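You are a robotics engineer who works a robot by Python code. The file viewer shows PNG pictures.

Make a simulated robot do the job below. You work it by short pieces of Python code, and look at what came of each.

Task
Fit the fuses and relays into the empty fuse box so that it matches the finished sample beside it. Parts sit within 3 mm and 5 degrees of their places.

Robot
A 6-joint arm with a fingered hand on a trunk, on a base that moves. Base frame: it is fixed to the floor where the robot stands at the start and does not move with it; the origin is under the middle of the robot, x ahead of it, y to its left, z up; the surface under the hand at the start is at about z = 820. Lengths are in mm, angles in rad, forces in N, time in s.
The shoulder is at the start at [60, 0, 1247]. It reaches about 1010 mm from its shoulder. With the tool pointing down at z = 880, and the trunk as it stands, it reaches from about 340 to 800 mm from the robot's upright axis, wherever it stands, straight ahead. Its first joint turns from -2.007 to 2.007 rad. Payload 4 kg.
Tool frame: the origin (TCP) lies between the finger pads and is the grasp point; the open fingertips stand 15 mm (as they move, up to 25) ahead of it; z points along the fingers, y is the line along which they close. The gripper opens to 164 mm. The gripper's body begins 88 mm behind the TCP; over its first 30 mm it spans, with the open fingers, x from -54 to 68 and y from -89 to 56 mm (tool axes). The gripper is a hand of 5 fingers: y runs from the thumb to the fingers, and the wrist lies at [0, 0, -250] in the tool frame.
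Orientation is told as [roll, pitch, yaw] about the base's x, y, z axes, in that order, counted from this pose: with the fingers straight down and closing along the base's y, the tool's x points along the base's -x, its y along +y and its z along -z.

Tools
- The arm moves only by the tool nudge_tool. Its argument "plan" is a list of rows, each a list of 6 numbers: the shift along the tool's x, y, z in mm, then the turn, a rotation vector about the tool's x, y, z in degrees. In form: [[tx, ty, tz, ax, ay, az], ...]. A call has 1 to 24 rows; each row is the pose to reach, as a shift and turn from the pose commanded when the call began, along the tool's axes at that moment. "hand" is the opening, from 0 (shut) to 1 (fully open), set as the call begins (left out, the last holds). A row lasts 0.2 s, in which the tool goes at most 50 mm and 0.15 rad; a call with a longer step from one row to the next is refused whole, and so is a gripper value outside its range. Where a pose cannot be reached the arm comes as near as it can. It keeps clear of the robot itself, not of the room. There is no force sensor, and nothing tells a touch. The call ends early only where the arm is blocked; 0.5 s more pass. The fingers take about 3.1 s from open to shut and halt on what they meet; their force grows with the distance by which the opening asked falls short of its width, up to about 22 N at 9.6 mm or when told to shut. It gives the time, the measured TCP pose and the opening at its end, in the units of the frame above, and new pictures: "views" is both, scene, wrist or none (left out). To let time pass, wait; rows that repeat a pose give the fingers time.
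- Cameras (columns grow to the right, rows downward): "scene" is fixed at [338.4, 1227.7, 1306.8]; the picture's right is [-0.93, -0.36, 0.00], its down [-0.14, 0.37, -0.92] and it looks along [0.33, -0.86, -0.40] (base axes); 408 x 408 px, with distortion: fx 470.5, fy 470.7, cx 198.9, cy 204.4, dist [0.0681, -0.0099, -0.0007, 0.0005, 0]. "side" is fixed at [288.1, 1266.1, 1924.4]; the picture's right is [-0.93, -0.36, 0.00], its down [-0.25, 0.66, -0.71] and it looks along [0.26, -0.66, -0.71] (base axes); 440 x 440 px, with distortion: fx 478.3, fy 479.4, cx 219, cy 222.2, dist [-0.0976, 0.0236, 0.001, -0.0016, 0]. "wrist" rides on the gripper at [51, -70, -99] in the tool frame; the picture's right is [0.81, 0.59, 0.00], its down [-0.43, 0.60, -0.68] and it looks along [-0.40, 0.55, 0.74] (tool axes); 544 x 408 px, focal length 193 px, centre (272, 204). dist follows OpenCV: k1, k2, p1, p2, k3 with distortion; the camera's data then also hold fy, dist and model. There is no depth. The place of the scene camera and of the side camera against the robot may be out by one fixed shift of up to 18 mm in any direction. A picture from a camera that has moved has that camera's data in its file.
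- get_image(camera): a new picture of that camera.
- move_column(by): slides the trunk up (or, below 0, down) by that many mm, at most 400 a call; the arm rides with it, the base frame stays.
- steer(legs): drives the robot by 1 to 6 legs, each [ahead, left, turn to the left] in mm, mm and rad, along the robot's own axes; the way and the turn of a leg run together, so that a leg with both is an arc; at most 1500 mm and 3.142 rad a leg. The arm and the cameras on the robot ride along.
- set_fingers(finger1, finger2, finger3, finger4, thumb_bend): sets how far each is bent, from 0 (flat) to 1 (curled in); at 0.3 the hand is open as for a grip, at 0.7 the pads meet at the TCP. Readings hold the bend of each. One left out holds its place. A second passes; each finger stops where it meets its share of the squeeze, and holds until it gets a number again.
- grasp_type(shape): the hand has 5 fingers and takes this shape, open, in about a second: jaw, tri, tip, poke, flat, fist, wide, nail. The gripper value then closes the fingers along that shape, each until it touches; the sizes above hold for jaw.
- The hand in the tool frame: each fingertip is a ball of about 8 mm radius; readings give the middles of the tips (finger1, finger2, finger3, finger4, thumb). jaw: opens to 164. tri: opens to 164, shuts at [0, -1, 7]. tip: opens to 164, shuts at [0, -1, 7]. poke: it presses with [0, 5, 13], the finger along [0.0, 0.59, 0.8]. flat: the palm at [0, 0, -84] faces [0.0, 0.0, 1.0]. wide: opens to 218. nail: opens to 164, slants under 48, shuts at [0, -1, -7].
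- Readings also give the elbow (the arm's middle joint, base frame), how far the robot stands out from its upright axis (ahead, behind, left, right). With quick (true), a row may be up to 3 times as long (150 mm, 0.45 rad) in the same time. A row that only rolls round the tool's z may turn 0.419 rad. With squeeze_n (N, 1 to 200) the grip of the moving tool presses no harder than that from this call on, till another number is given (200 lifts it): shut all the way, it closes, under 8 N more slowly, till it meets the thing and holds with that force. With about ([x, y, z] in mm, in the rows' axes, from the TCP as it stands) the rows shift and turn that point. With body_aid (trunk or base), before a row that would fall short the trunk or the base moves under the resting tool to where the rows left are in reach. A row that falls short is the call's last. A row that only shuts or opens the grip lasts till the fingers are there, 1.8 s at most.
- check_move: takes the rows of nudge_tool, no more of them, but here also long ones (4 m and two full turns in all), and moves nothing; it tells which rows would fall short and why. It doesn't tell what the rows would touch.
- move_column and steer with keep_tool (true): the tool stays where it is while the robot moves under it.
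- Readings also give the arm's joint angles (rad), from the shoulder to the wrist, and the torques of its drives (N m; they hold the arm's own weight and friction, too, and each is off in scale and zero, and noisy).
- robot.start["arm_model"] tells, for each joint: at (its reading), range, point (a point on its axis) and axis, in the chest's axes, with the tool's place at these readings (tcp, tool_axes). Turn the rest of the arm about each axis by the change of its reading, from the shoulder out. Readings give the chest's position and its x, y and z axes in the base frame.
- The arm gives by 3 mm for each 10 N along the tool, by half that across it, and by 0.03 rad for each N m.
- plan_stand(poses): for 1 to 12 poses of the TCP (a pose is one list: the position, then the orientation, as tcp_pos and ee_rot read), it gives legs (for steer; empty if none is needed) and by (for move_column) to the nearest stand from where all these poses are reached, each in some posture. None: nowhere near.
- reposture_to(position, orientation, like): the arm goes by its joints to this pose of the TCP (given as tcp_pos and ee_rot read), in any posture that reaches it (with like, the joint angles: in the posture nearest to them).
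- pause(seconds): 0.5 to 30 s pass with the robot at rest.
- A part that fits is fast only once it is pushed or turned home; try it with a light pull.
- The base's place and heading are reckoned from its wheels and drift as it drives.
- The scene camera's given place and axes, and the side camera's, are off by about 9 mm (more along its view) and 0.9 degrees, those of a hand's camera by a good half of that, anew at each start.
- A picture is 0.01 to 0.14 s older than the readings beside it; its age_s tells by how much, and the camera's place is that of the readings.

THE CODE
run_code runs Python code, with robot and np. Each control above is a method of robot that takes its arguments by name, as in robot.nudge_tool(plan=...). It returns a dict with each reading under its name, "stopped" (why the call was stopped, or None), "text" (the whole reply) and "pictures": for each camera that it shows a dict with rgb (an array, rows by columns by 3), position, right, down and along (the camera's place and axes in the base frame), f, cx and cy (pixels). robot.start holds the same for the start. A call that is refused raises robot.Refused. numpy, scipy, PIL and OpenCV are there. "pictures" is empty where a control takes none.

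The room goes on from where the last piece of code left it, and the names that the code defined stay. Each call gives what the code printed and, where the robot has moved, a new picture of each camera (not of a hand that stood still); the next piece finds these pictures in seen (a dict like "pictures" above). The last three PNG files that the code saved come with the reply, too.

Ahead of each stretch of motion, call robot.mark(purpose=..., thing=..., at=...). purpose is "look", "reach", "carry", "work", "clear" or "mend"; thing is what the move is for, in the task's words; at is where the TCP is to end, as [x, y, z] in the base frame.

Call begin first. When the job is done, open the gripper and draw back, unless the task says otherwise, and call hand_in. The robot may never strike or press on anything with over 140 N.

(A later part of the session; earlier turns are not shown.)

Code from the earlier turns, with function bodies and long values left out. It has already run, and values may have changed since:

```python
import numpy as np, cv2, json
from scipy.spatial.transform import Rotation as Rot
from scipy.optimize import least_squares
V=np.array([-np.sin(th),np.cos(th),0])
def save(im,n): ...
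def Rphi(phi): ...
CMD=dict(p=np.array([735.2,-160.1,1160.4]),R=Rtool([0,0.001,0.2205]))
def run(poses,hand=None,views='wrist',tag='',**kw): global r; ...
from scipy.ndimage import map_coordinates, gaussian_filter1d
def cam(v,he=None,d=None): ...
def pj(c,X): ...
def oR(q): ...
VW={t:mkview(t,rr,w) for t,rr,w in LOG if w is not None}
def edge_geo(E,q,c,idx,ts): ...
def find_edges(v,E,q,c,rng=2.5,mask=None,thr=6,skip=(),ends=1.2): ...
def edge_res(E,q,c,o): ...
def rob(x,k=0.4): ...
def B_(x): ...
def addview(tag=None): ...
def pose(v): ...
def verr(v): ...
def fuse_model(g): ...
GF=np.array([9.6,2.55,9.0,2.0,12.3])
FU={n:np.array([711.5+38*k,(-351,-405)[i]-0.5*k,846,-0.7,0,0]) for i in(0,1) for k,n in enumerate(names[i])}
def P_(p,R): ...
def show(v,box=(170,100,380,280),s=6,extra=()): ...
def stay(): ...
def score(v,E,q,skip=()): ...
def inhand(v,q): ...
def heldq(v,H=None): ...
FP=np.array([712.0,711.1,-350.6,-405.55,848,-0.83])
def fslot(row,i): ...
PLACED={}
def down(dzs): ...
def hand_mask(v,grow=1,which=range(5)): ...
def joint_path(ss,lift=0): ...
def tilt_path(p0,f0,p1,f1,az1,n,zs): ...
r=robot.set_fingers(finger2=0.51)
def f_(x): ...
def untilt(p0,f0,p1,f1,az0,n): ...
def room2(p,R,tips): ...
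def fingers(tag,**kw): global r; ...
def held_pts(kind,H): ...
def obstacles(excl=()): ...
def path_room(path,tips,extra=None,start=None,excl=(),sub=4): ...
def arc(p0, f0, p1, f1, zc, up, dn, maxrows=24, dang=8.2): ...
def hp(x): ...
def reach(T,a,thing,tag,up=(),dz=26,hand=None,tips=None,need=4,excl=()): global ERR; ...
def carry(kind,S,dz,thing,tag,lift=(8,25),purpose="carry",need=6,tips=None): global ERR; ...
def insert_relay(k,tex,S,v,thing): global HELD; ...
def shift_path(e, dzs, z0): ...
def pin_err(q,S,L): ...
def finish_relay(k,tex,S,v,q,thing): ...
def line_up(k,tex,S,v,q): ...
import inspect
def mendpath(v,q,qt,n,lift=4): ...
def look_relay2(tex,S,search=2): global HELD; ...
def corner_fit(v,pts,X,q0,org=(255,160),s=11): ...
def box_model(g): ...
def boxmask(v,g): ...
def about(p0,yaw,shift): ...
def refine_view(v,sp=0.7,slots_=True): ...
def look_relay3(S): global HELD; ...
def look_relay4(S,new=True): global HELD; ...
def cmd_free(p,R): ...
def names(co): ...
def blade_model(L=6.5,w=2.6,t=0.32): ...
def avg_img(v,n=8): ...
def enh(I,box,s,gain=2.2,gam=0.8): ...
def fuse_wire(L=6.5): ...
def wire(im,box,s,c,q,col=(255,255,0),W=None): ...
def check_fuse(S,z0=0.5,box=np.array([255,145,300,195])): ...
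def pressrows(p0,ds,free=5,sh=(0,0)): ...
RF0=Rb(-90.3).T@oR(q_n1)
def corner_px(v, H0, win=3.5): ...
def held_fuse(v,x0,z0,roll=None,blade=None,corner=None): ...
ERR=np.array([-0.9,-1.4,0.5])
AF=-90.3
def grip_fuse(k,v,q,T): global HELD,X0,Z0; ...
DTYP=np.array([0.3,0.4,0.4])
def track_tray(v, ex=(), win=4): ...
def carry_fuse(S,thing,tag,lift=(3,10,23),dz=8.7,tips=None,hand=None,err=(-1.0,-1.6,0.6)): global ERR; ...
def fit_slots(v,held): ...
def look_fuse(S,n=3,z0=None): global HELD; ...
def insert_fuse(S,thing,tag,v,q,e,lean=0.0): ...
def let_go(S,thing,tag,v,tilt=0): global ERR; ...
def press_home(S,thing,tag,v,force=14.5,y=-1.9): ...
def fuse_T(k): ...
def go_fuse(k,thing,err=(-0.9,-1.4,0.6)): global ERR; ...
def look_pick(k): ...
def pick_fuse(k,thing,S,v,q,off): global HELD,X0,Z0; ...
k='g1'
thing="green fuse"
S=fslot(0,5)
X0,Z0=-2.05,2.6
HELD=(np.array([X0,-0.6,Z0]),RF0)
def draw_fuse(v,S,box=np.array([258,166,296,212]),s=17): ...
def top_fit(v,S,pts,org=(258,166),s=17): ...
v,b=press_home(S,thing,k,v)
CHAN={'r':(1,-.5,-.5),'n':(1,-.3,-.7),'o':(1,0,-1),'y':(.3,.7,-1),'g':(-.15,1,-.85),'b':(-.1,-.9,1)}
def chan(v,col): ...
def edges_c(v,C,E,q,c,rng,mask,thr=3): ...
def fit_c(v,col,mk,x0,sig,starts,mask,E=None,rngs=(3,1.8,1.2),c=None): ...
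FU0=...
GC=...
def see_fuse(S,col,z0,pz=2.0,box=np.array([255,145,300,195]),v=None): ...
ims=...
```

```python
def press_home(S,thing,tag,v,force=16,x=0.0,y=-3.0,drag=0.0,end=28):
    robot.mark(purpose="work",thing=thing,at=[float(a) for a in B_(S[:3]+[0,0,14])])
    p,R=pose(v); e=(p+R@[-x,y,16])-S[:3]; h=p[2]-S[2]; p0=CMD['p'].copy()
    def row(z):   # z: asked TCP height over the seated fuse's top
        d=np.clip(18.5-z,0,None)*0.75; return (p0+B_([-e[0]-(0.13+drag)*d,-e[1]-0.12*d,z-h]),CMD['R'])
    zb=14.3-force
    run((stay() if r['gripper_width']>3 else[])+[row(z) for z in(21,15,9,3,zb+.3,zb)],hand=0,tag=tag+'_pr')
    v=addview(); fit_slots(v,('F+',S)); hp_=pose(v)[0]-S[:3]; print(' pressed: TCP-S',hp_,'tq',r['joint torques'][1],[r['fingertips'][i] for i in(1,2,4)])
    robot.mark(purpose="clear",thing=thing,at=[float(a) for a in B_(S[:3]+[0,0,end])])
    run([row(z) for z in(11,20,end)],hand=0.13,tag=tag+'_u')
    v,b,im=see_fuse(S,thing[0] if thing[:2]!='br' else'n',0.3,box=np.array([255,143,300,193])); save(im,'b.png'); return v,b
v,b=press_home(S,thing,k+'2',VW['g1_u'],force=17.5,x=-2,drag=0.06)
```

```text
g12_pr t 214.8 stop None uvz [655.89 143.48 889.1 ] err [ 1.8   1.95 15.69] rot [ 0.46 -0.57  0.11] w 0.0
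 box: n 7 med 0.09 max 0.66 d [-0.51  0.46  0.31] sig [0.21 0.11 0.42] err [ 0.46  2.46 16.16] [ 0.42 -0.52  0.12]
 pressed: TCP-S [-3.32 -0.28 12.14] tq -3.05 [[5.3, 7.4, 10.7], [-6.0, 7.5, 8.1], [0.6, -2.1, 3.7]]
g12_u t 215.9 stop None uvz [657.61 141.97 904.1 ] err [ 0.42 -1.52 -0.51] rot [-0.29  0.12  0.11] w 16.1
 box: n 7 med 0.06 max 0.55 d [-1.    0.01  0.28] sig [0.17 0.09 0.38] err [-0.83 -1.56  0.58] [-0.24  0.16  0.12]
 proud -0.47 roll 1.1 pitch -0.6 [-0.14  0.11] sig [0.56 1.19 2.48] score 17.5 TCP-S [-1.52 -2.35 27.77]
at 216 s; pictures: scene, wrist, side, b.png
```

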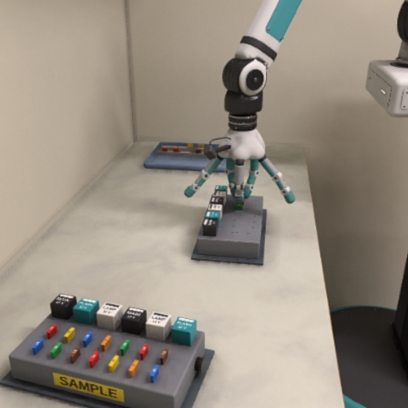

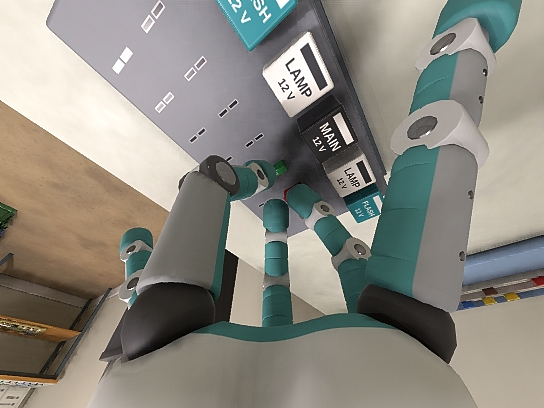

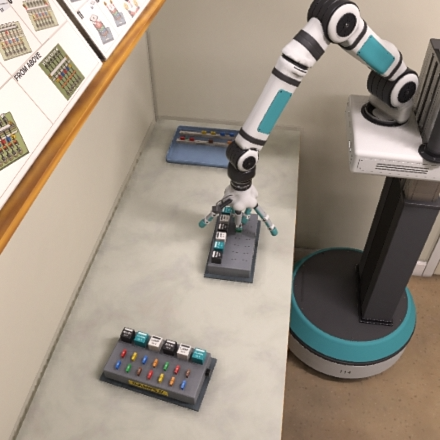

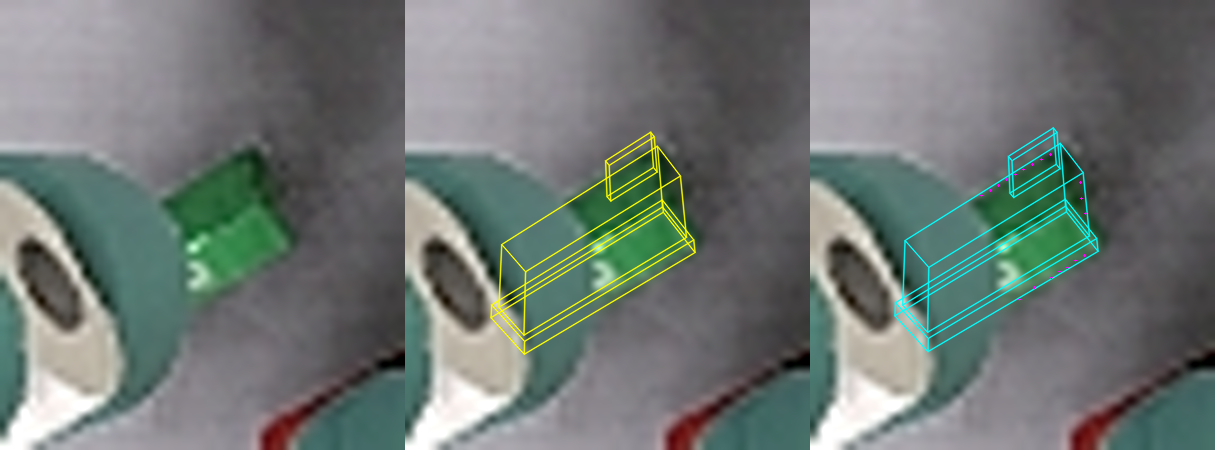

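```python
PLACED['F05']=('F',S)
def track_tray(v,ex=(),win=3,upd=True):
    # the tray may slide, and each fuse along its groove: refit them from the fuses in view
    E=fuse_model(GC); v['d']=np.r_[DTYP,0,0,0]; c=cam(v); cen=v['p'][:2].copy(); M=hand_mask(v,1)
    def mv(q,x,du=0):
        a=np.radians(x[1]); Rz=np.array([[np.cos(a),-np.sin(a)],[np.sin(a),np.cos(a)]]); q=q.copy(); q[:2]=cen+Rz@(q[:2]-cen)+[0,x[0]]; q[3]+=x[1]; q[:3]+=oR(q)[:,0]*du; return q
    ks=[j for j in FU if j not in ex and (FU[j][:3]-c[0])@c[1][2]>30]; C={j:chan(v,j[0]) for j in ks}
    def sc1(j,q,c=c):
        o=edges_c(v,C[j],E,q,c,1.3,M)
        return 0 if o is None else np.exp(-.5*(edge_res(E,q,c,o)/.5)**2).sum()
    dus=np.arange(-6,6.1,.75); dvs=np.arange(-win,win+.1,.75)
    A=np.array([[[sc1(j,mv(FU[j],[b,0],a))-a*a/18 for a in dus] for j in ks] for b in dvs]); ib=A.max(2).sum(1).argmax()
    good=A[ib].max(1)>5; du=dus[A[ib].argmax(1)][good]; ks=[j for j,g_ in zip(ks,good) if g_]
    x=np.r_[dvs[ib],0,DTYP[2],0,0,du]; D=lambda y:np.r_[DTYP[:2],y[2],y[3]/1000,y[4]/1000,0]
    for rng in(1.8,1.2):
        O=[edges_c(v,C[j],E,mv(FU[j],x,x[5+i]),cam(v,None,D(x)),rng,M) for i,j in enumerate(ks)]
        f=lambda y:np.concatenate([rob(edge_res(E,mv(FU[j],y,y[5+i]),cam(v,None,D(y)),O[i]))/0.35 for i,j in enumerate(ks) if O[i] is not None]+[(y[:5]-[0,0,DTYP[2],0,0])/[3,.25,.6,1,1],y[5:]/3])
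        s=least_squares(f,x,max_nfev=15,jac=lambda y:np.stack([(f(y+e*.02)-f(y-e*.02))/.04 for e in np.eye(len(y))],1)); x=s.x
    sig=np.sqrt(np.diag(np.linalg.pinv(s.jac.T@s.jac))); v['d']=D(x); du={j:x[5+i] for i,j in enumerate(ks) if sig[5+i]<1.0}
    if upd:
        for j in FU: FU[j]=mv(FU[j],x,du.get(j,0))
        FP[2:4]+=x[0]
    v['seen']={j:sc1(j,FU[j],cam(v)) for j in du}
    print(' tray dv %.2f yaw %.2f dz %.2f'%tuple(x[:3]),'slid',{j:round(float(a),1) for j,a in du.items()},'n',len(s.fun),'rms %.2f'%(np.sqrt(2*s.cost/len(s.fun))*.35),'err',*verr(v))
    return x
FU['g1']=FU['y2']+[38,-.2,0,0,0,0]
for t in('g1_g','g1_g2'):
    track_tray(VW[t]); 
print(inhand(VW['g1_g2'],FU['g1'])[0]); save(show(VW['g1_g2'],(70,60,380,270),4),'a.png'); del FU['g1']
track_tray(VW['g1_l']); print({j:q_[[0,1,3]] for j,q_ in FU.items()})
```

```text
tray dv 0.03 yaw -0.02 dz 0.39 slid {'o1': -0.9, 'o2': -1.3, 'n2': -0.8, 'r2': -0.0, 'r3': -3.5, 'g1': -4.4} n 121 rms 0.18 err [-0.05 -1.44  1.61] [-0.23  0.15  0.  ]
 tray dv -1.33 yaw 0.02 dz 0.15 slid {'o1': -1.0, 'o2': -0.8, 'r2': -3.5, 'r3': -0.7} n 111 rms 0.14 err [-1.3  -2.66  1.4 ] [-0.24  0.1   0.04]
[-0.85 -1.24  4.  ]
 tray dv 0.88 yaw -0.02 dz 0.48 slid {'r2': -2.8, 'r3': 0.6} n 81 rms 0.16 err [-0.88 -1.5   1.1 ] [-0.21  0.04  0.06]
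{'o1': array([ 712.69, -347.99,   -0.48]), 'o2': array([ 750.44, -348.3 ,   -0.48]), 'n2': array([ 827.76, -348.95,   -0.48]), 'r2': array([ 898.27, -349.54,   -0.48]), 'r3': array([ 938.92, -349.89,   -0.48]), 'b1': array([ 714.  , -402.98,   -0.48]), 'b2': array([ 752.  , -403.3 ,   -0.48]), 'b3': array([ 790.  , -403.61,   -0.48]), 'y1': array([ 828.  , -403.93,   -0.48]), 'y2': array([ 866.  , -404.25,   -0.48])}
at 216 s; pictures: a.png
```

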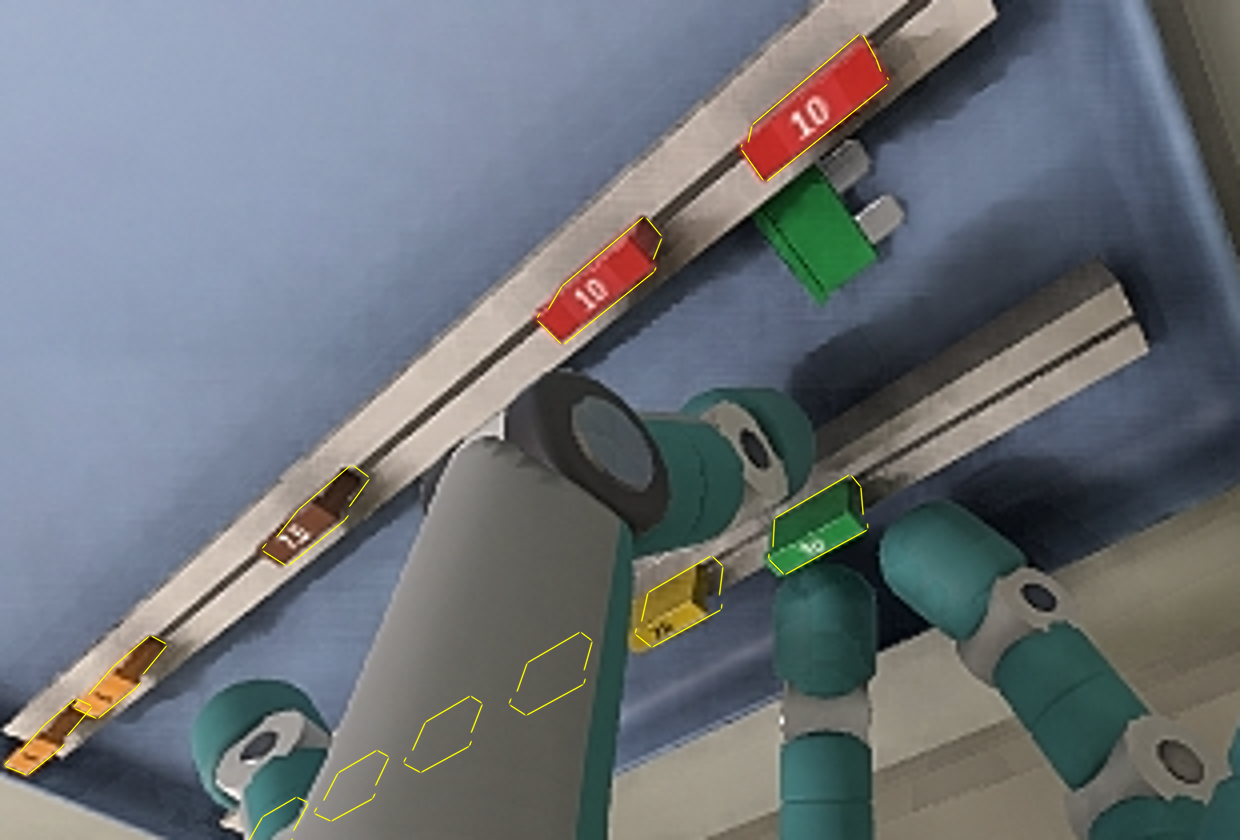

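```python
def cover(c,q,box,ss=4):
    x0,y0,x1,y1=box; m=np.zeros(((y1-y0)*ss,(x1-x0)*ss),np.uint8); R=oR(q)
    for a,b,z0,z1 in((GC[0]-.12,GC[1]-.12,-.12,-2),(GC[2]-.12,GC[3]-.12,-2,-GC[4]+.12)):
        X=np.array([[i*a,j*b,z] for i in(-1,1) for j in(-1,1) for z in(z0,z1)])@R.T+q[:3]
        u=((pj(c,X)-[x0,y0]+.5)*ss-.5)*16; cv2.fillConvexPoly(m,cv2.convexHull(u.round().astype(np.int32)),255,cv2.LINE_8,4)
    return cv2.GaussianBlur(cv2.resize(m,(x1-x0,y1-y0),interpolation=cv2.INTER_AREA).astype(np.float32)/255,(0,0),0.6)
def fuseness(v,col,q,c,M,pad=12):
    u=pj(c,[q[:3]-[0,0,6]])[0]; rad=int(pad+193*11/((q[:3]-c[0])@c[1][2])); box=[max(0,int(u[0])-rad),max(0,int(u[1])-rad),min(544,int(u[0])+rad),min(408,int(u[1])+rad)]
    sl=np.s_[box[1]:box[3],box[0]:box[2]]; I=v.get('avg',v['img'])[sl]; sat=(I@np.array(CHAN[col],np.float32))/(I.mean(2)+25); W=~M[sl]
    ins=(cover(c,q,box)>.9)&W
    if ins.sum()<25: return None
    fg=np.percentile(sat[ins],60); F=np.clip((sat/fg-.25)/.45,0,1)
    F=np.maximum(F,cv2.erode(cv2.morphologyEx((F>.6).astype(np.uint8),cv2.MORPH_CLOSE,np.ones((7,7),np.uint8)),np.ones((3,3),np.uint8)))
    return F,W,box,fg
def slide_fit(v,j,q,M,rng=6):
    c=cam(v); o=fuseness(v,j[0],q,c,M)
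    if o is None or o[3]<0.3: return None
    F,W,box,fg=o; ds=np.arange(-rng,rng+.01,.25); ax=np.r_[oR(q)[:,0],0,0,0]
    cs=np.array([(((F-cover(c,q+ax*d,box))**2)*W).sum() for d in ds]); i=cs.argmin()
    sharp=min(cs[max(0,i-6)],cs[min(len(ds)-1,i+6)])-cs[i]
    return ds[i],cs[i],sharp,(F*W).sum()
for t in('n1_g','r1_g','g1_g','g1_g2','g1_l'):
    v_=VW[t]; M=hand_mask(v_,1); F_=dict(FU0) if t[0]!='g' else dict(FU,g1=FU['y2']+[38,-.3,0,0,0,0])
    print(t,{j:(round(float(q_[0]+o[0]),1),round(float(o[1])),round(float(o[2])),round(float(o[3]))) for j,q_ in F_.items() if (q_[:3]-cam(v_)[0])@cam(v_)[1][2]>30 for o in[slide_fit(v_,j,q_,M)] if o is not None})
```

```text
n1_g {'o2': (749.8, 3, 9, 213), 'n1': (788.0, 11, 30, 360), 'n2': (826.0, 19, 48, 485), 'r1': (864.0, 11, 76, 680), 'b1': (711.4, 22, 9, 264), 'b3': (787.9, 63, 9, 307), 'y1': (825.6, 13, 21, 349), 'y2': (863.6, 74, 4, 115), 'g2': (939.6, 3, 21, 317)}
r1_g {'n2': (825.5, 13, 11, 198), 'r1': (864.0, 5, 27, 298), 'r2': (902.0, 11, 46, 454), 'r3': (940.0, 45, 60, 634), 'b3': (786.6, 23, 10, 281), 'y2': (863.9, 3, 11, 117), 'g1': (901.4, 8, 25, 348)}
g1_g {'o1': (716.2, 128, 1, 275), 'o2': (749.2, 131, 2, 304), 'n2': (827.5, 44, 6, 258), 'r2': (901.8, 30, 15, 371), 'r3': (939.2, 17, 56, 528), 'y2': (862.7, 16, 9, 209), 'g1': (899.5, 9, 22, 318)}
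g1_g2 {'o1': (716.2, 143, 1, 269), 'o2': (748.9, 155, 1, 306), 'n2': (827.0, 33, 9, 268), 'r2': (901.3, 60, 22, 384), 'r3': (938.2, 146, 53, 540), 'y2': (862.5, 15, 6, 209), 'g1': (898.7, 35, 10, 329)}
g1_l {'o1': (714.7, 119, 1, 254), 'o2': (749.4, 117, 2, 278), 'n2': (826.8, 22, 10, 224), 'r2': (901.0, 18, 20, 316), 'r3': (938.9, 15, 42, 442)}
at 216 s; pictures: none, as the robot has not moved
```

```python
_tt=track_tray
def track_tray(v,ex=(),win=3):
    old={j:q_[0] for j,q_ in FU.items()}; _tt(v,ex,win)
    for j in FU: FU[j][:3]+=oR(FU[j])[:,0]*(old[j]-FU[j][0])
    M=hand_mask(v,1); c=cam(v); v['slid']={}
    for j,q_ in FU.items():
        if j in ex or (q_[:3]-c[0])@c[1][2]<30: continue
        o=slide_fit(v,j,q_,M)
        if o is not None and o[2]>=8 and o[1]<3*o[2] and abs(o[0])<5.9: FU[j][:3]+=oR(q_)[:,0]*o[0]; v['slid'][j]=(float(o[0]),round(float(o[1])),round(float(o[2])))
    print(' slid',v['slid'])
def look_pick(k):
    v=addview(); track_tray(v); q=FU[k].copy(); off=pose(v)[0]-fuse_T(k)
    print(' hand off',off); save(show(v,(215,110,395,250),5),'b.png')
    assert k in v['slid'],'fuse not where expected'
    return v,q,off
def pick_fuse(k,thing,S,v,q,off):
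    global HELD,X0,Z0
    if (np.abs(off)>[1.1,1.3,1.0]).any():
        assert np.abs(off).max()<5
        run([(CMD['p']-B_(off*[0.9,0.9,0.7]),CMD['R'])],tag=k+'_g2'); v,q,off=look_pick(k); assert np.abs(off).max()<1.6
    h=inhand(v,q)[0]; X0,Z0=h[0],h[2]-1.5
    robot.mark(purpose="carry",thing=thing,at=[float(x) for x in B_(S[:3]+[0,0,4])])
    run(stay()+down([-2.5,-7.5,-14]),hand=0.025,tag=k+'_l'); print(r['fingertips'],r['bend'],r['joint torques'][1])
    del FU[k]; v=addview(); H=held_fuse(v,X0,Z0+0.7); box=np.array([262,160,300,210])
    im=enh(v['img'],box,12,1.4); save(np.hstack([im,wire(im,box,12,cam(v),heldq(v,H))]),'c.png')
    assert 4.5<r['gripper_width']<9 and abs(H[0][0]-X0)<1.2 and abs(H[0][1])<2 and abs(H[0][2]-Z0-.7)<1.8,'grip?'
    HELD=(np.array([X0,-1.2,Z0]),RF0); return v
for j,u_ in dict(o1=712.6,o2=750.2,n2=827.2,r2=901.4,r3=939.0,b1=712.3,b2=750.3,b3=788,y1=826,y2=862.6).items(): FU[j][0]=u_
k='o2'; thing="orange fuse"; S=fslot(0,4)
v,q,off=go_fuse(k,thing); v=pick_fuse(k,thing,S,v,q,off)
carry_fuse(S,thing,k+'_t',lift=(9,),hand=0); v,q=look_fuse(S)
```

```text
path 17 912 {'R6': (7.4, 'row', 2.5, 'finger', 2)}
o2_g t 220.3 stop None uvz [ 750.3 -350.1  851.8] err [-0.1  -2.    0.67] rot [-0.17  0.12  0.11] w 21.3
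 tray dv -0.32 yaw 0.35 dz 0.26 slid {'o2': 1.4, 'n2': -0.7, 'b3': 0.6, 'y1': 0.3} n 108 rms 0.13 err [-0.24 -1.38  0.63] [-0.15  0.11  0.11]
Traceback (most recent call last):
  File "code148", line 8, in track_tray
    o=slide_fit(v,j,q_,M)
  File "code147", line 16, in slide_fit
    c=cam(v); o=fuseness(v,j[0],q,c,M)
                ~~~~~~~~^^^^^^^^^^^^^^
  File "code147", line 10, in fuseness
    ins=(cover(c,q,box)>.9)&W
         ~~~~~^^^^^^^^^
  File "code147", line 2, in cover
    x0,y0,x1,y1=box; m=np.zeros(((y1-y0)*ss,(x1-x0)*ss),np.uint8); R=oR(q)
                       ~~~~~~~~^^^^^^^^^^^^^^^^^^^^^^^^^^^^^^^^^^
ValueError: negative dimensions are not allowed
at 220 s; pictures: scene, wrist, side
```

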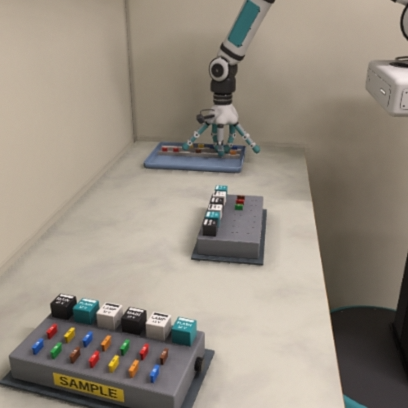

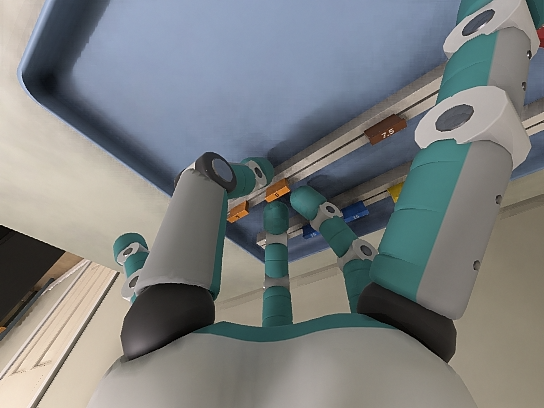

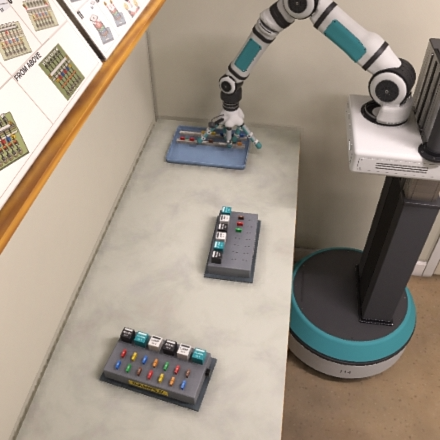

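```python
exec(inspect.getsource(fuseness).replace("    sl=np.s_","    if box[2]-box[0]<10 or box[3]-box[1]<10: return None\n    sl=np.s_"))
v,q,off=look_pick(k); v=pick_fuse(k,thing,S,v,q,off)
carry_fuse(S,thing,k+'_t',lift=(9,),hand=0); v,q=look_fuse(S)
```

```text
tray dv -0.04 yaw 0.05 dz 0.22 slid {'o1': 0.7, 'o2': -0.0, 'n2': -0.3, 'y1': 0.5} n 142 rms 0.11 err [-0.24 -1.38  0.59] [-0.15  0.12  0.11]
 slid {'o1': (0.0, 3, 11), 'o2': (0.0, 16, 24), 'n2': (0.0, 24, 65), 'r2': (-0.25, 1, 10), 'b3': (1.25, 31, 21), 'y1': (0.5, 2, 14)}
 hand off [-0.59  0.38 -0.01]
o2_l t 222.2 stop None uvz [ 750.02 -350.86  866.3 ] err [-0.38 -2.76  1.17] rot [-0.17  0.    0.11] w 8.0
[[93.7, -31.2, 3.2], [7.3, 7.5, 4.5], [-5.4, 9.0, 6.8], [-95.9, -31.2, 2.6], [-0.3, -7.9, 4.9]] [0.23, 0.7, 0.7, 0.19, 0.68] -21.15
 held: corner [285.96 188.12] sc 233 x [0.93 0.08 3.35 2.09 0.09] blade in tool [ 0.96 -0.61 22.28] yc 0.2 r0 2.1 cost 0.4
 path 18 16 908 {'R6': (5.1, 'row', 10.8, 'finger', 2), 'F07': (6.8, 'row', 11.0, 'finger', 6), 'F06': (6.2, 'row', 11.8, 'finger', 6), 'F05': (6.1, 'row', 12.5, 'finger', 6)} end {'F05': (3.9, 'row', 3.0, 'finger', 2), 'box': (2.2, 'row', 3.0, 'finger', 6)}
o2_t t 226.9 stop None uvz [656.46 171.22 890.  ] err [-1.24 -1.46  1.69] rot [-0.29  0.12  0.11] w 7.6
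 box: n 8 med 0.07 max 0.89 d [ 0.02  0.05 -0.74] sig [0.19 0.1  0.35] err [-1.18 -0.87  1.01] [-0.26  0.11  0.13]
 held: corner [286.53 188.89] sc 59 x [ 1.17  0.23  2.35 -2.35  0.25] blade in tool [ 1.25  1.01 21.28] yc 0.0 r0 -2.9 cost 0.3
 fuse-home [-0.32 -0.7   9.54  0.07 -2.62 -0.15] blades [-0.28 -1.57] TCP-S [-1.48 -0.46 11.9 ] tq -20.79 tips [[6.1, 6.7, 3.7], [-6.0, 7.5, 4.3], [0.2, -7.0, 5.0]]
at 227 s; pictures: scene, wrist, side, b.png, c.png, a.png
```

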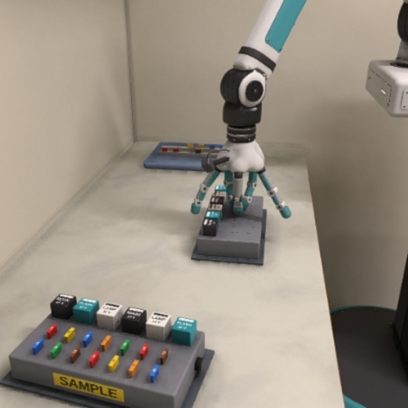

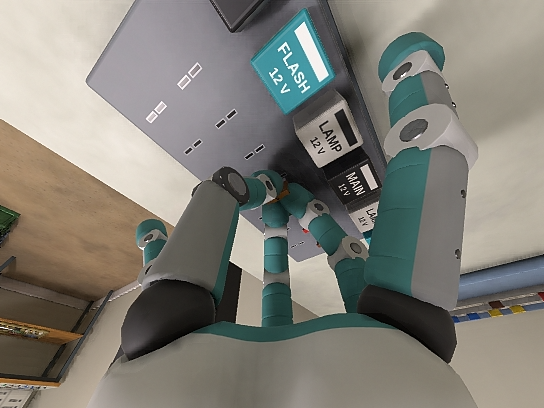

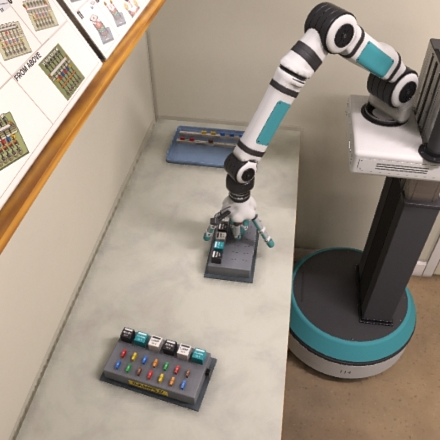

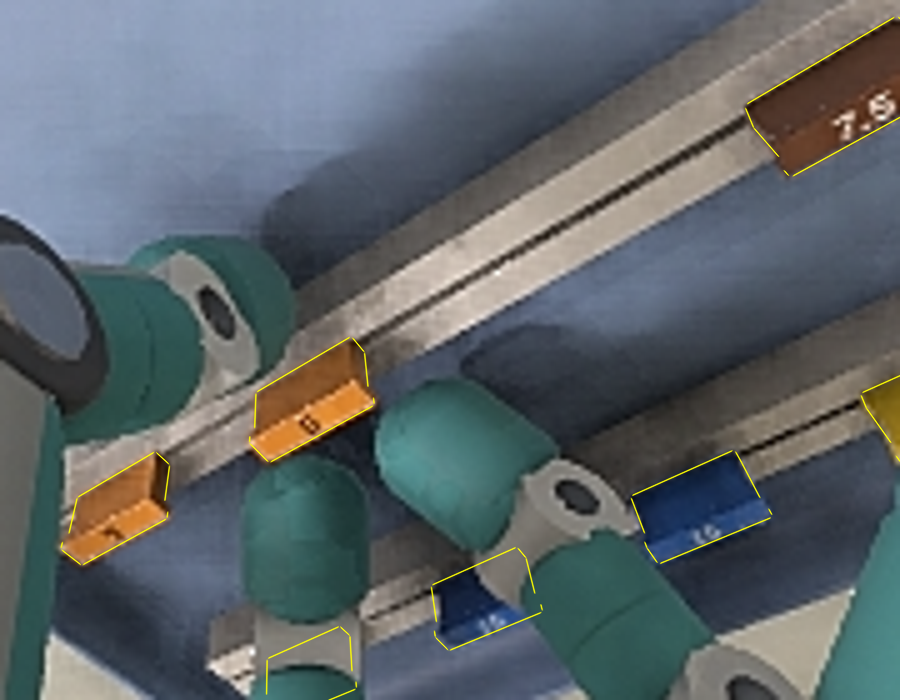

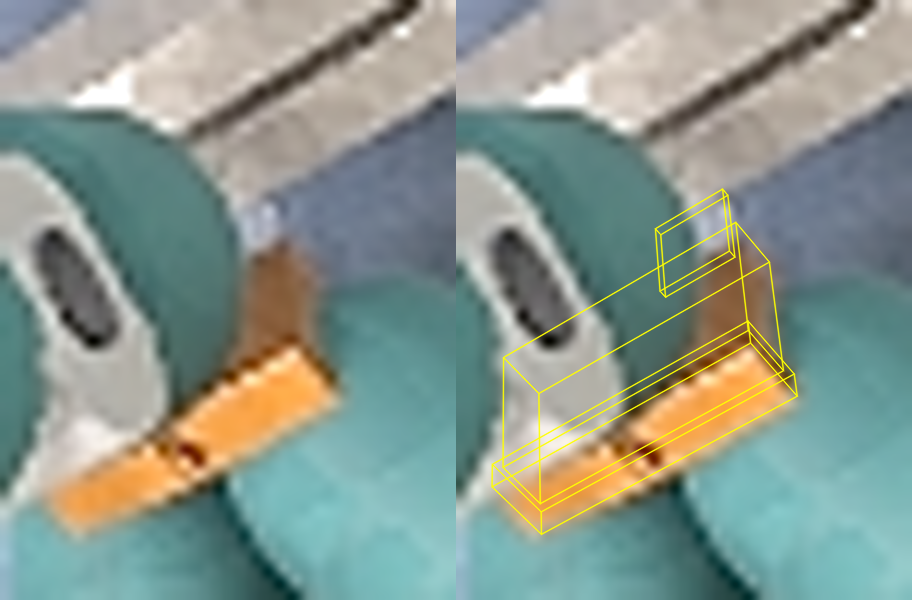

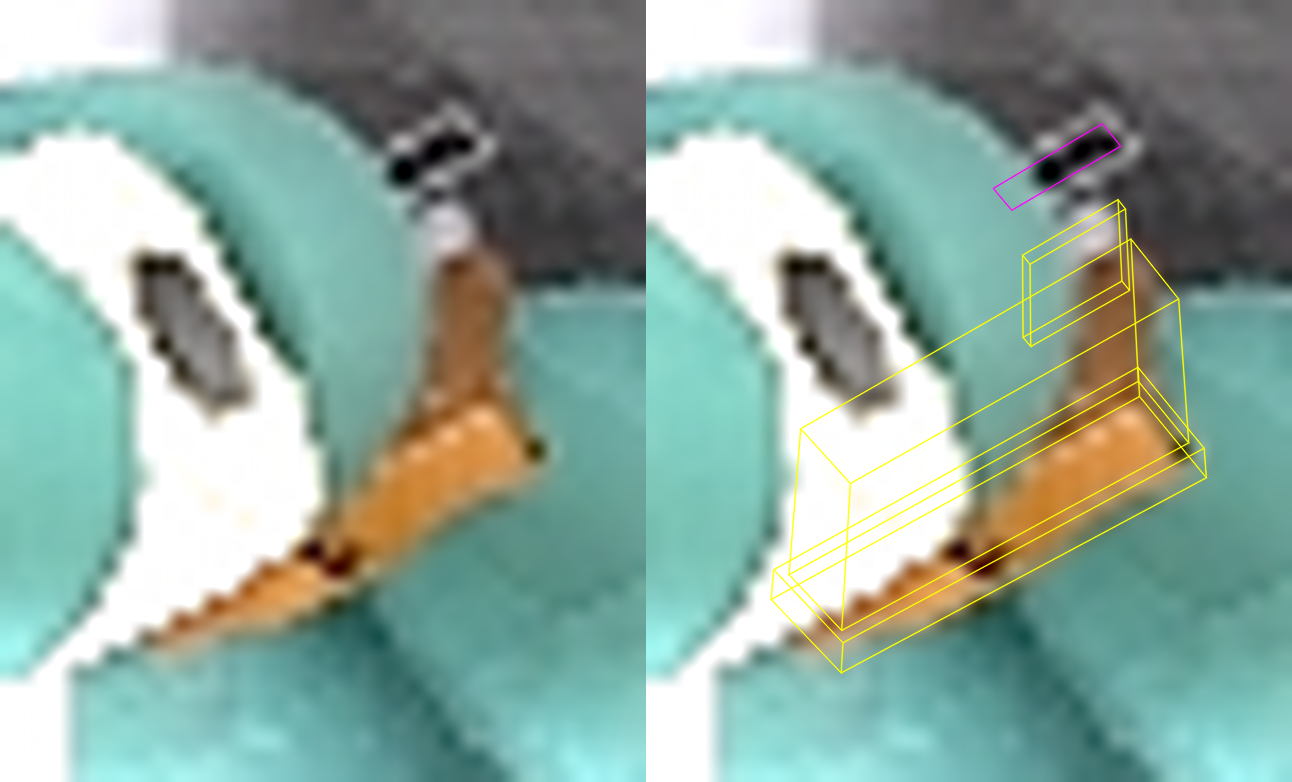

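```python
def insert_fuse(S,thing,tag,v,q,e,lean=0.0):
    robot.mark(purpose="work",thing=thing,at=[float(x) for x in B_(S[:3]+[0,0,4])])
    z0=q[2]-S[2]; p0=CMD['p'].copy(); zs=([max(7.7,z0-1.2)] if np.linalg.norm(e)>0.5 else[])+[6.6,4.8,2.5,-0.5,-2.5,-2.8]
    run([(p0+B_([-e[0]-0.16*max(0,4.8-z),-e[1]+(lean-0.6)*np.clip((4.8-z)/7.6,0,1),z-z0]),CMD['R']) for z in zs],tag=tag)
    return look_fuse(S,z0=Z0-0.8)
v,q=insert_fuse(S,thing,k+'_i',v,q,np.array([-0.35,-1.1]),lean=-0.4)
```

```text
o2_i t 228.4 stop None uvz [656.51 172.34 880.2 ] err [-0.33 -0.44  4.23] rot [-0.06 -0.11 -0.  ] w 7.7
 box: n 8 med 0.07 max 1.01 d [-0.96  0.33  0.33] sig [0.17 0.1  0.29] err [-0.73 -0.94  4.49] [-0.12 -0.11  0.06]
 held: corner [286.27 188.1 ] sc 95 x [ 1.49 -0.69  2.02  0.7  -0.02] blade in tool [ 1.48 -0.92 20.96] yc -0.9 r0 0.6 cost 0.1
 fuse-home [-0.4   0.24  1.01  0.01  0.57 -0.09] blades [-0.37  0.43] TCP-S [-1.9  -0.44  3.03] tq -14.8 tips [[6.4, 5.6, 4.0], [-6.0, 5.8, 5.4], [0.5, -7.4, 4.5]]
at 228 s; pictures: scene, wrist, side, a.png
```

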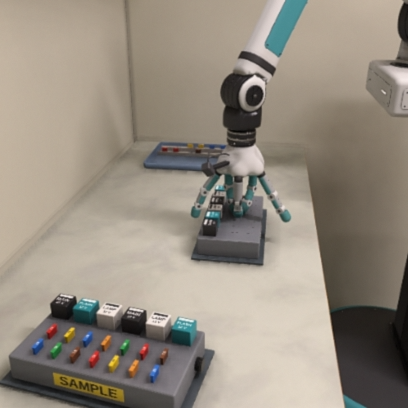

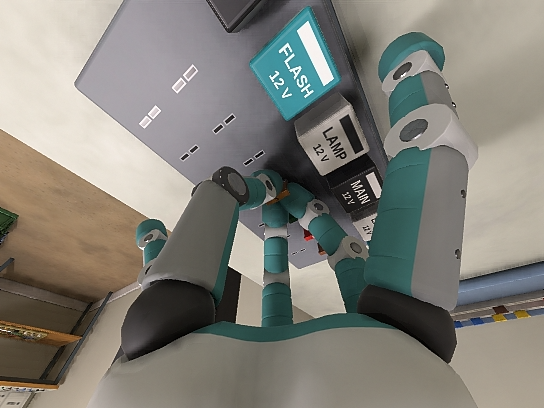

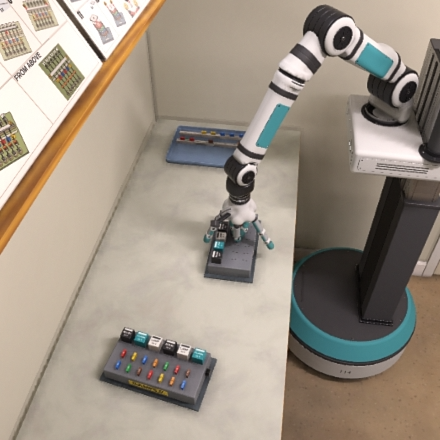

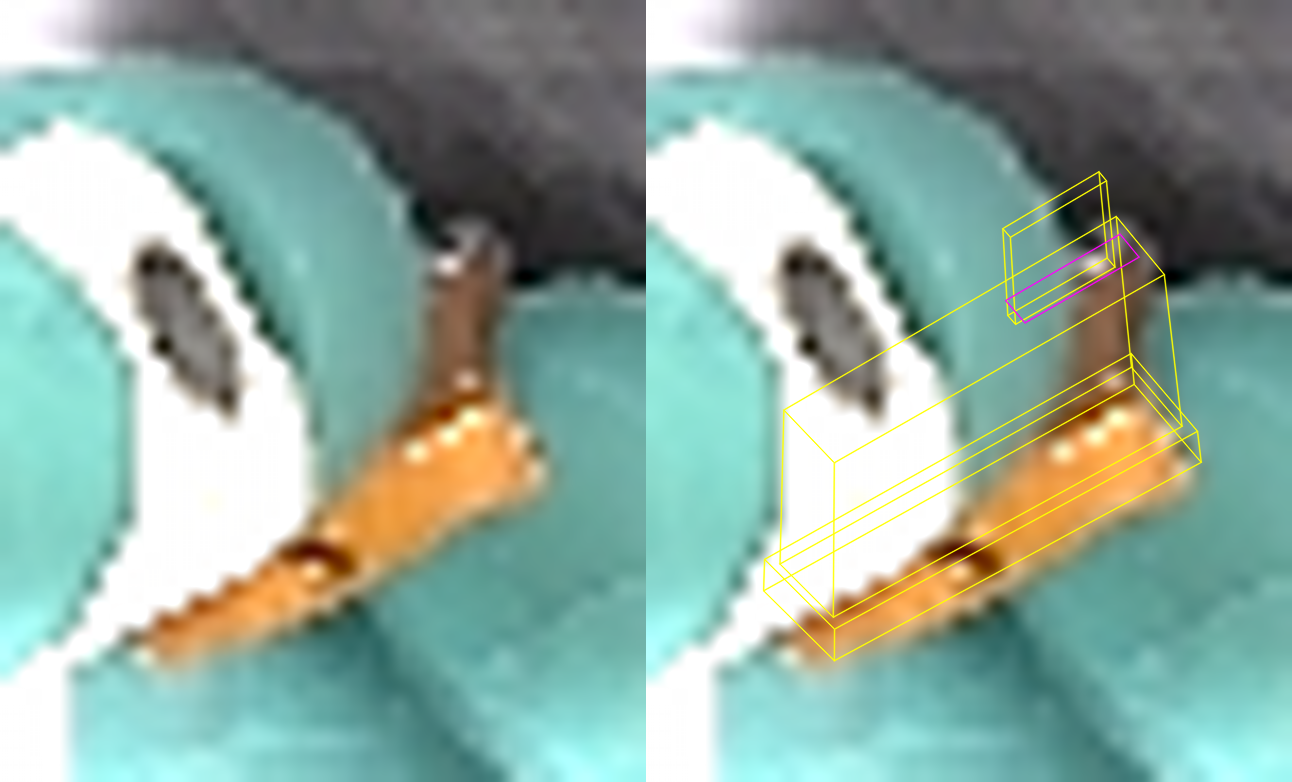

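```python
def colof(thing): return 'n' if thing[:2]=='br' else thing[0]
def let_go(S,thing,tag,v,tilt=0):
    global ERR
    robot.mark(purpose="clear",thing=thing,at=[float(x) for x in B_(S[:3]+[0,0,24])])
    ERR=np.array([-1.0,-1.7,0.4]); p=pose(v)[0]; Tp=S[:3]+[0,-2.8,0]; R_=lambda t:Rot.from_rotvec(-np.radians(tilt*t)*np.array(V)).as_matrix()@Rphi(AF)
    off=lambda t:np.array([-16*np.sin(np.radians(tilt*t)),0,0])
    path=[P_(p+[0,0,-0.8],AF),P_(p+[0,0.3,0],AF),P_(np.r_[p[:2],Tp[2]+13]+off(.2),R_(.2)),P_(Tp+[0,0,24]+off(1),R_(1))]
    run(path,hand=0.10,tag=tag+'_r')
    v,b,im=see_fuse(S,colof(thing),3.0); save(im,'a.png')
    assert 0.5<b[0][0]<5.3 and b[1]>8 and abs(b[0][1])<8,'fuse not standing in its slots?'
    return v,b
def press_home(S,thing,tag,v,force=18,x=0.0,y=-2.8,drag=0.0,end=28):
    robot.mark(purpose="work",thing=thing,at=[float(a) for a in B_(S[:3]+[0,0,14])])
    p,R=pose(v); e=(p+R@[-x,y,16])-S[:3]; h=p[2]-S[2]; p0=CMD['p'].copy()
    def row(z,dx=0):   # z: asked TCP height over the seated fuse's top
        d=np.clip(18.5-z,0,None)*0.75; return (p0+B_([dx-e[0]-(0.13+drag)*d,-e[1]-0.12*d,z-h]),CMD['R'])
    zb=14.3-force
    run((stay() if r['gripper_width']>3 else[])+[row(z) for z in(21,15,8.5,2,zb+.3,zb)],hand=0,tag=tag+'_pr')
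    for it in range(2):
        v=addview(); fit_slots(v,('F+',S)); hp_=pose(v)[0]-S[:3]; t=r['fingertips']; print(' pressed: TCP-S',hp_,'thumb over top %.1f'%(hp_[2]-t[4][2]),'tq',r['joint torques'][1],[t[i] for i in(1,2,4)])
        if hp_[2]<14.6 or it: break
        run([row(zb-4,-1),row(zb-5,-1)],tag=tag+'_pr2')
    robot.mark(purpose="clear",thing=thing,at=[float(a) for a in B_(S[:3]+[0,0,end])])
    run([row(z) for z in(10,20,end)],hand=0.13,tag=tag+'_u')
    v,b,im=see_fuse(S,colof(thing),0.3,box=np.array([255,143,300,193])); save(im,'b.png'); return v,b
v,b=let_go(S,thing,k,v); v,b=press_home(S,thing,k,v,x=-0.25*b[0][2])
```

```text
o2_r t 229.7 stop None uvz [658.58 169.72 899.9 ] err [-0.42 -1.45 -1.13] rot [-0.11  0.06  0.11] w 14.5
 box: n 8 med 0.06 max 0.85 d [-0.67 -0.29  0.82] sig [0.19 0.09 0.37] err [-1.1  -1.51 -0.43] [-0.17  0.06  0.11]
 proud 1.83 roll 0.7 pitch -3.5 [-0.07  0.09] sig [0.68 1.51 2.4 ] score 10.0 TCP-S [-0.1  -2.61 23.17]
o2_pr t 232.0 stop None uvz [658.78 168.76 886.8 ] err [ 0.95 -0.27 12.65] rot [ 0.11 -0.23  0.05] w 0.0
 box: n 9 med 0.10 max 0.27 d [0.63 1.46 1.04] sig [0.2  0.1  0.35] err [ 1.04  0.14 13.49] [ 0.05 -0.25  0.11]
 pressed: TCP-S [ 0.87 -3.1  10.22] thumb over top 8.2 tq -8.52 [[6.9, 9.2, 11.1], [-6.3, 7.8, 10.9], [0.2, 2.2, 2.0]]
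o2_u t 233.3 stop None uvz [658.74 170.4  905.9 ] err [-1.25 -0.62  0.05] rot [-0.23  0.06  0.05] w 21.7
 box: n 10 med 0.06 max 0.78 d [-0.26  0.13 -0.14] sig [0.16 0.1  0.3 ] err [-1.42 -1.38 -0.01] [-0.25  0.07  0.11]
 proud -0.51 roll 1.3 pitch 3.7 [-0.    0.03] sig [0.58 1.16 2.79] score 17.4 TCP-S [ 0.56 -2.63 28.42]
at 233 s; pictures: scene, wrist, side, a.png, b.png
```

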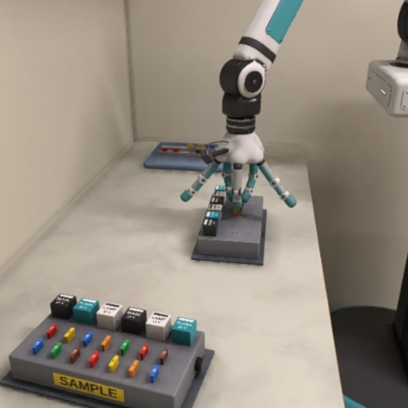

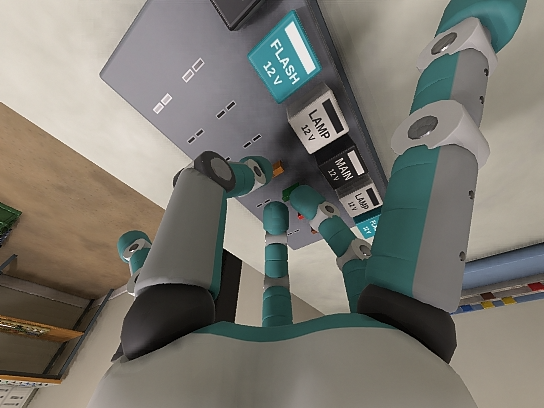

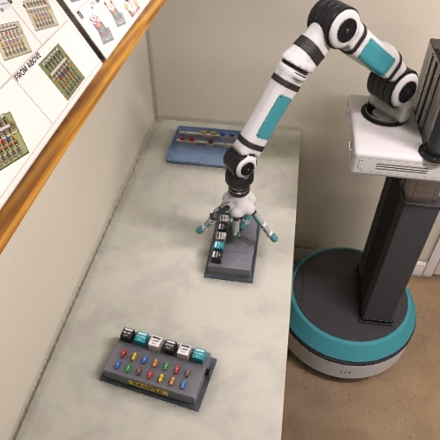

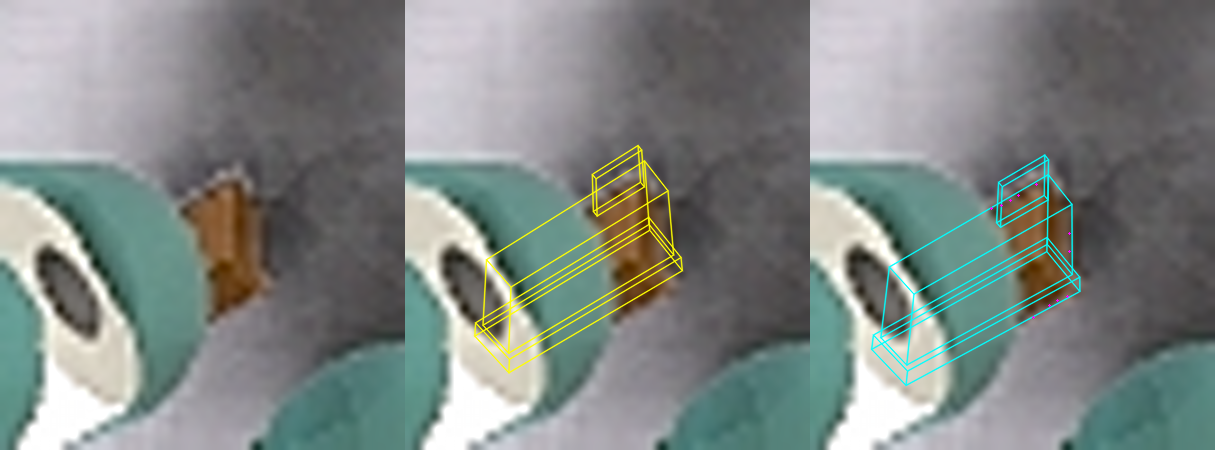

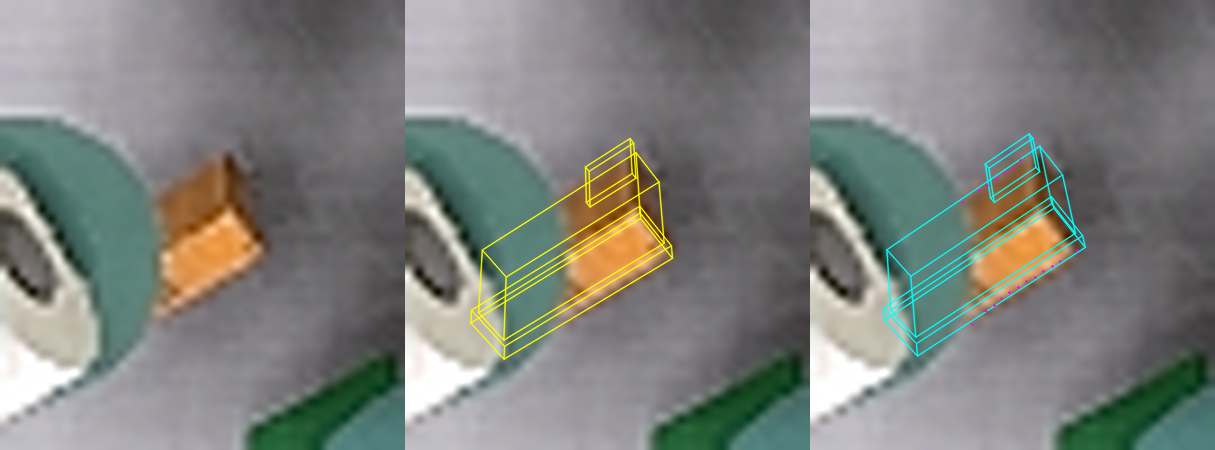

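```python
PLACED['F04']=('F',S)
def fetch(k_,thing_,S_):
    global k,thing,S,v,q
    k,thing,S=k_,thing_,S_
    v,q,off=go_fuse(k,thing,err=(-0.6,-1.4,0.7)); v=pick_fuse(k,thing,S,v,q,off)
    carry_fuse(S,thing,k+'_t',lift=(9,),hand=0,err=(-1.1,-1.5,0.7)); v,q=look_fuse(S)
fetch('b3',"blue fuse",fslot(0,3))
```

```text
path 19 918 {'R5': (7.8, 'row', 2.2, 'finger', 2), 'R6': (6.9, 'row', 2.8, 'finger', 2)}
b3_g t 238.0 stop None uvz [ 788.7  -406.13  851.  ] err [-0.45 -2.62 -0.03] rot [-0.11  0.06  0.05] w 21.7
 tray dv 0.68 yaw -0.10 dz 0.51 slid {'o1': 0.7, 'n2': 0.5, 'b3': 0.3, 'y1': 0.5} n 152 rms 0.14 err [-0.68 -1.82  1.13] [-0.14  0.07  0.08]
 slid {'o1': (0.75, 11, 10), 'n2': (0.75, 34, 54), 'b3': (0.25, 40, 21), 'y1': (0.75, 9, 45), 'y2': (1.0, 14, 74)}
 hand off [-0.33 -1.1   0.43]
b3_l t 239.9 stop None uvz [ 787.35 -405.32  865.3 ] err [-1.8  -1.81  0.27] rot [-0.11 -0.06  0.05] w 5.7
[[101.4, -33.3, -1.3], [6.3, 7.8, 6.3], [-6.6, 7.9, 5.8], [-95.6, -31.2, 1.8], [-0.5, -8.6, 6.0]] [0.17, 0.69, 0.69, 0.19, 0.69] -22.86
 held: corner [285.56 187.4 ] sc 159 x [ 0.85 -0.33  3.71  0.3   0.12] blade in tool [ 0.89 -0.43 22.66] yc -0.4 r0 0.1 cost 0.1
 path 20 20 922 {'R6': (6.7, 'row', 12.5, 'finger', 6), 'R5': (7.3, 'row', 12.8, 'finger', 6)} end {'F04': (4.2, 'row', 3.0, 'finger', 2), 'box': (2.2, 'row', 3.0, 'finger', 6)}
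b3_t t 245.0 stop None uvz [658.   197.83 890.  ] err [-0.2  -2.75  1.35] rot [-0.23  0.06  0.05] w 6.9
 box: n 9 med 0.04 max 0.37 d [-0.42  0.01 -0.39] sig [0.16 0.09 0.31] err [-0.78 -2.49  0.67] [-0.18  0.08  0.08]
 held: corner [286.16 188.69] sc 45 x [0.89 0.25 2.94 1.71 0.16] blade in tool [ 0.95 -0.31 21.87] yc 0.1 r0 1.4 cost 0.1
 fuse-home [ 0.17 -2.45  8.95  0.03  1.52 -0.07] blades [ 0.2  -1.95] TCP-S [-0.72 -2.18 11.89] tq -21.7 tips [[5.8, 7.7, 5.1], [-6.1, 6.6, 5.3], [0.8, -7.0, 4.7]]
at 245 s; pictures: scene, wrist, side, b.png, c.png, a.png
```

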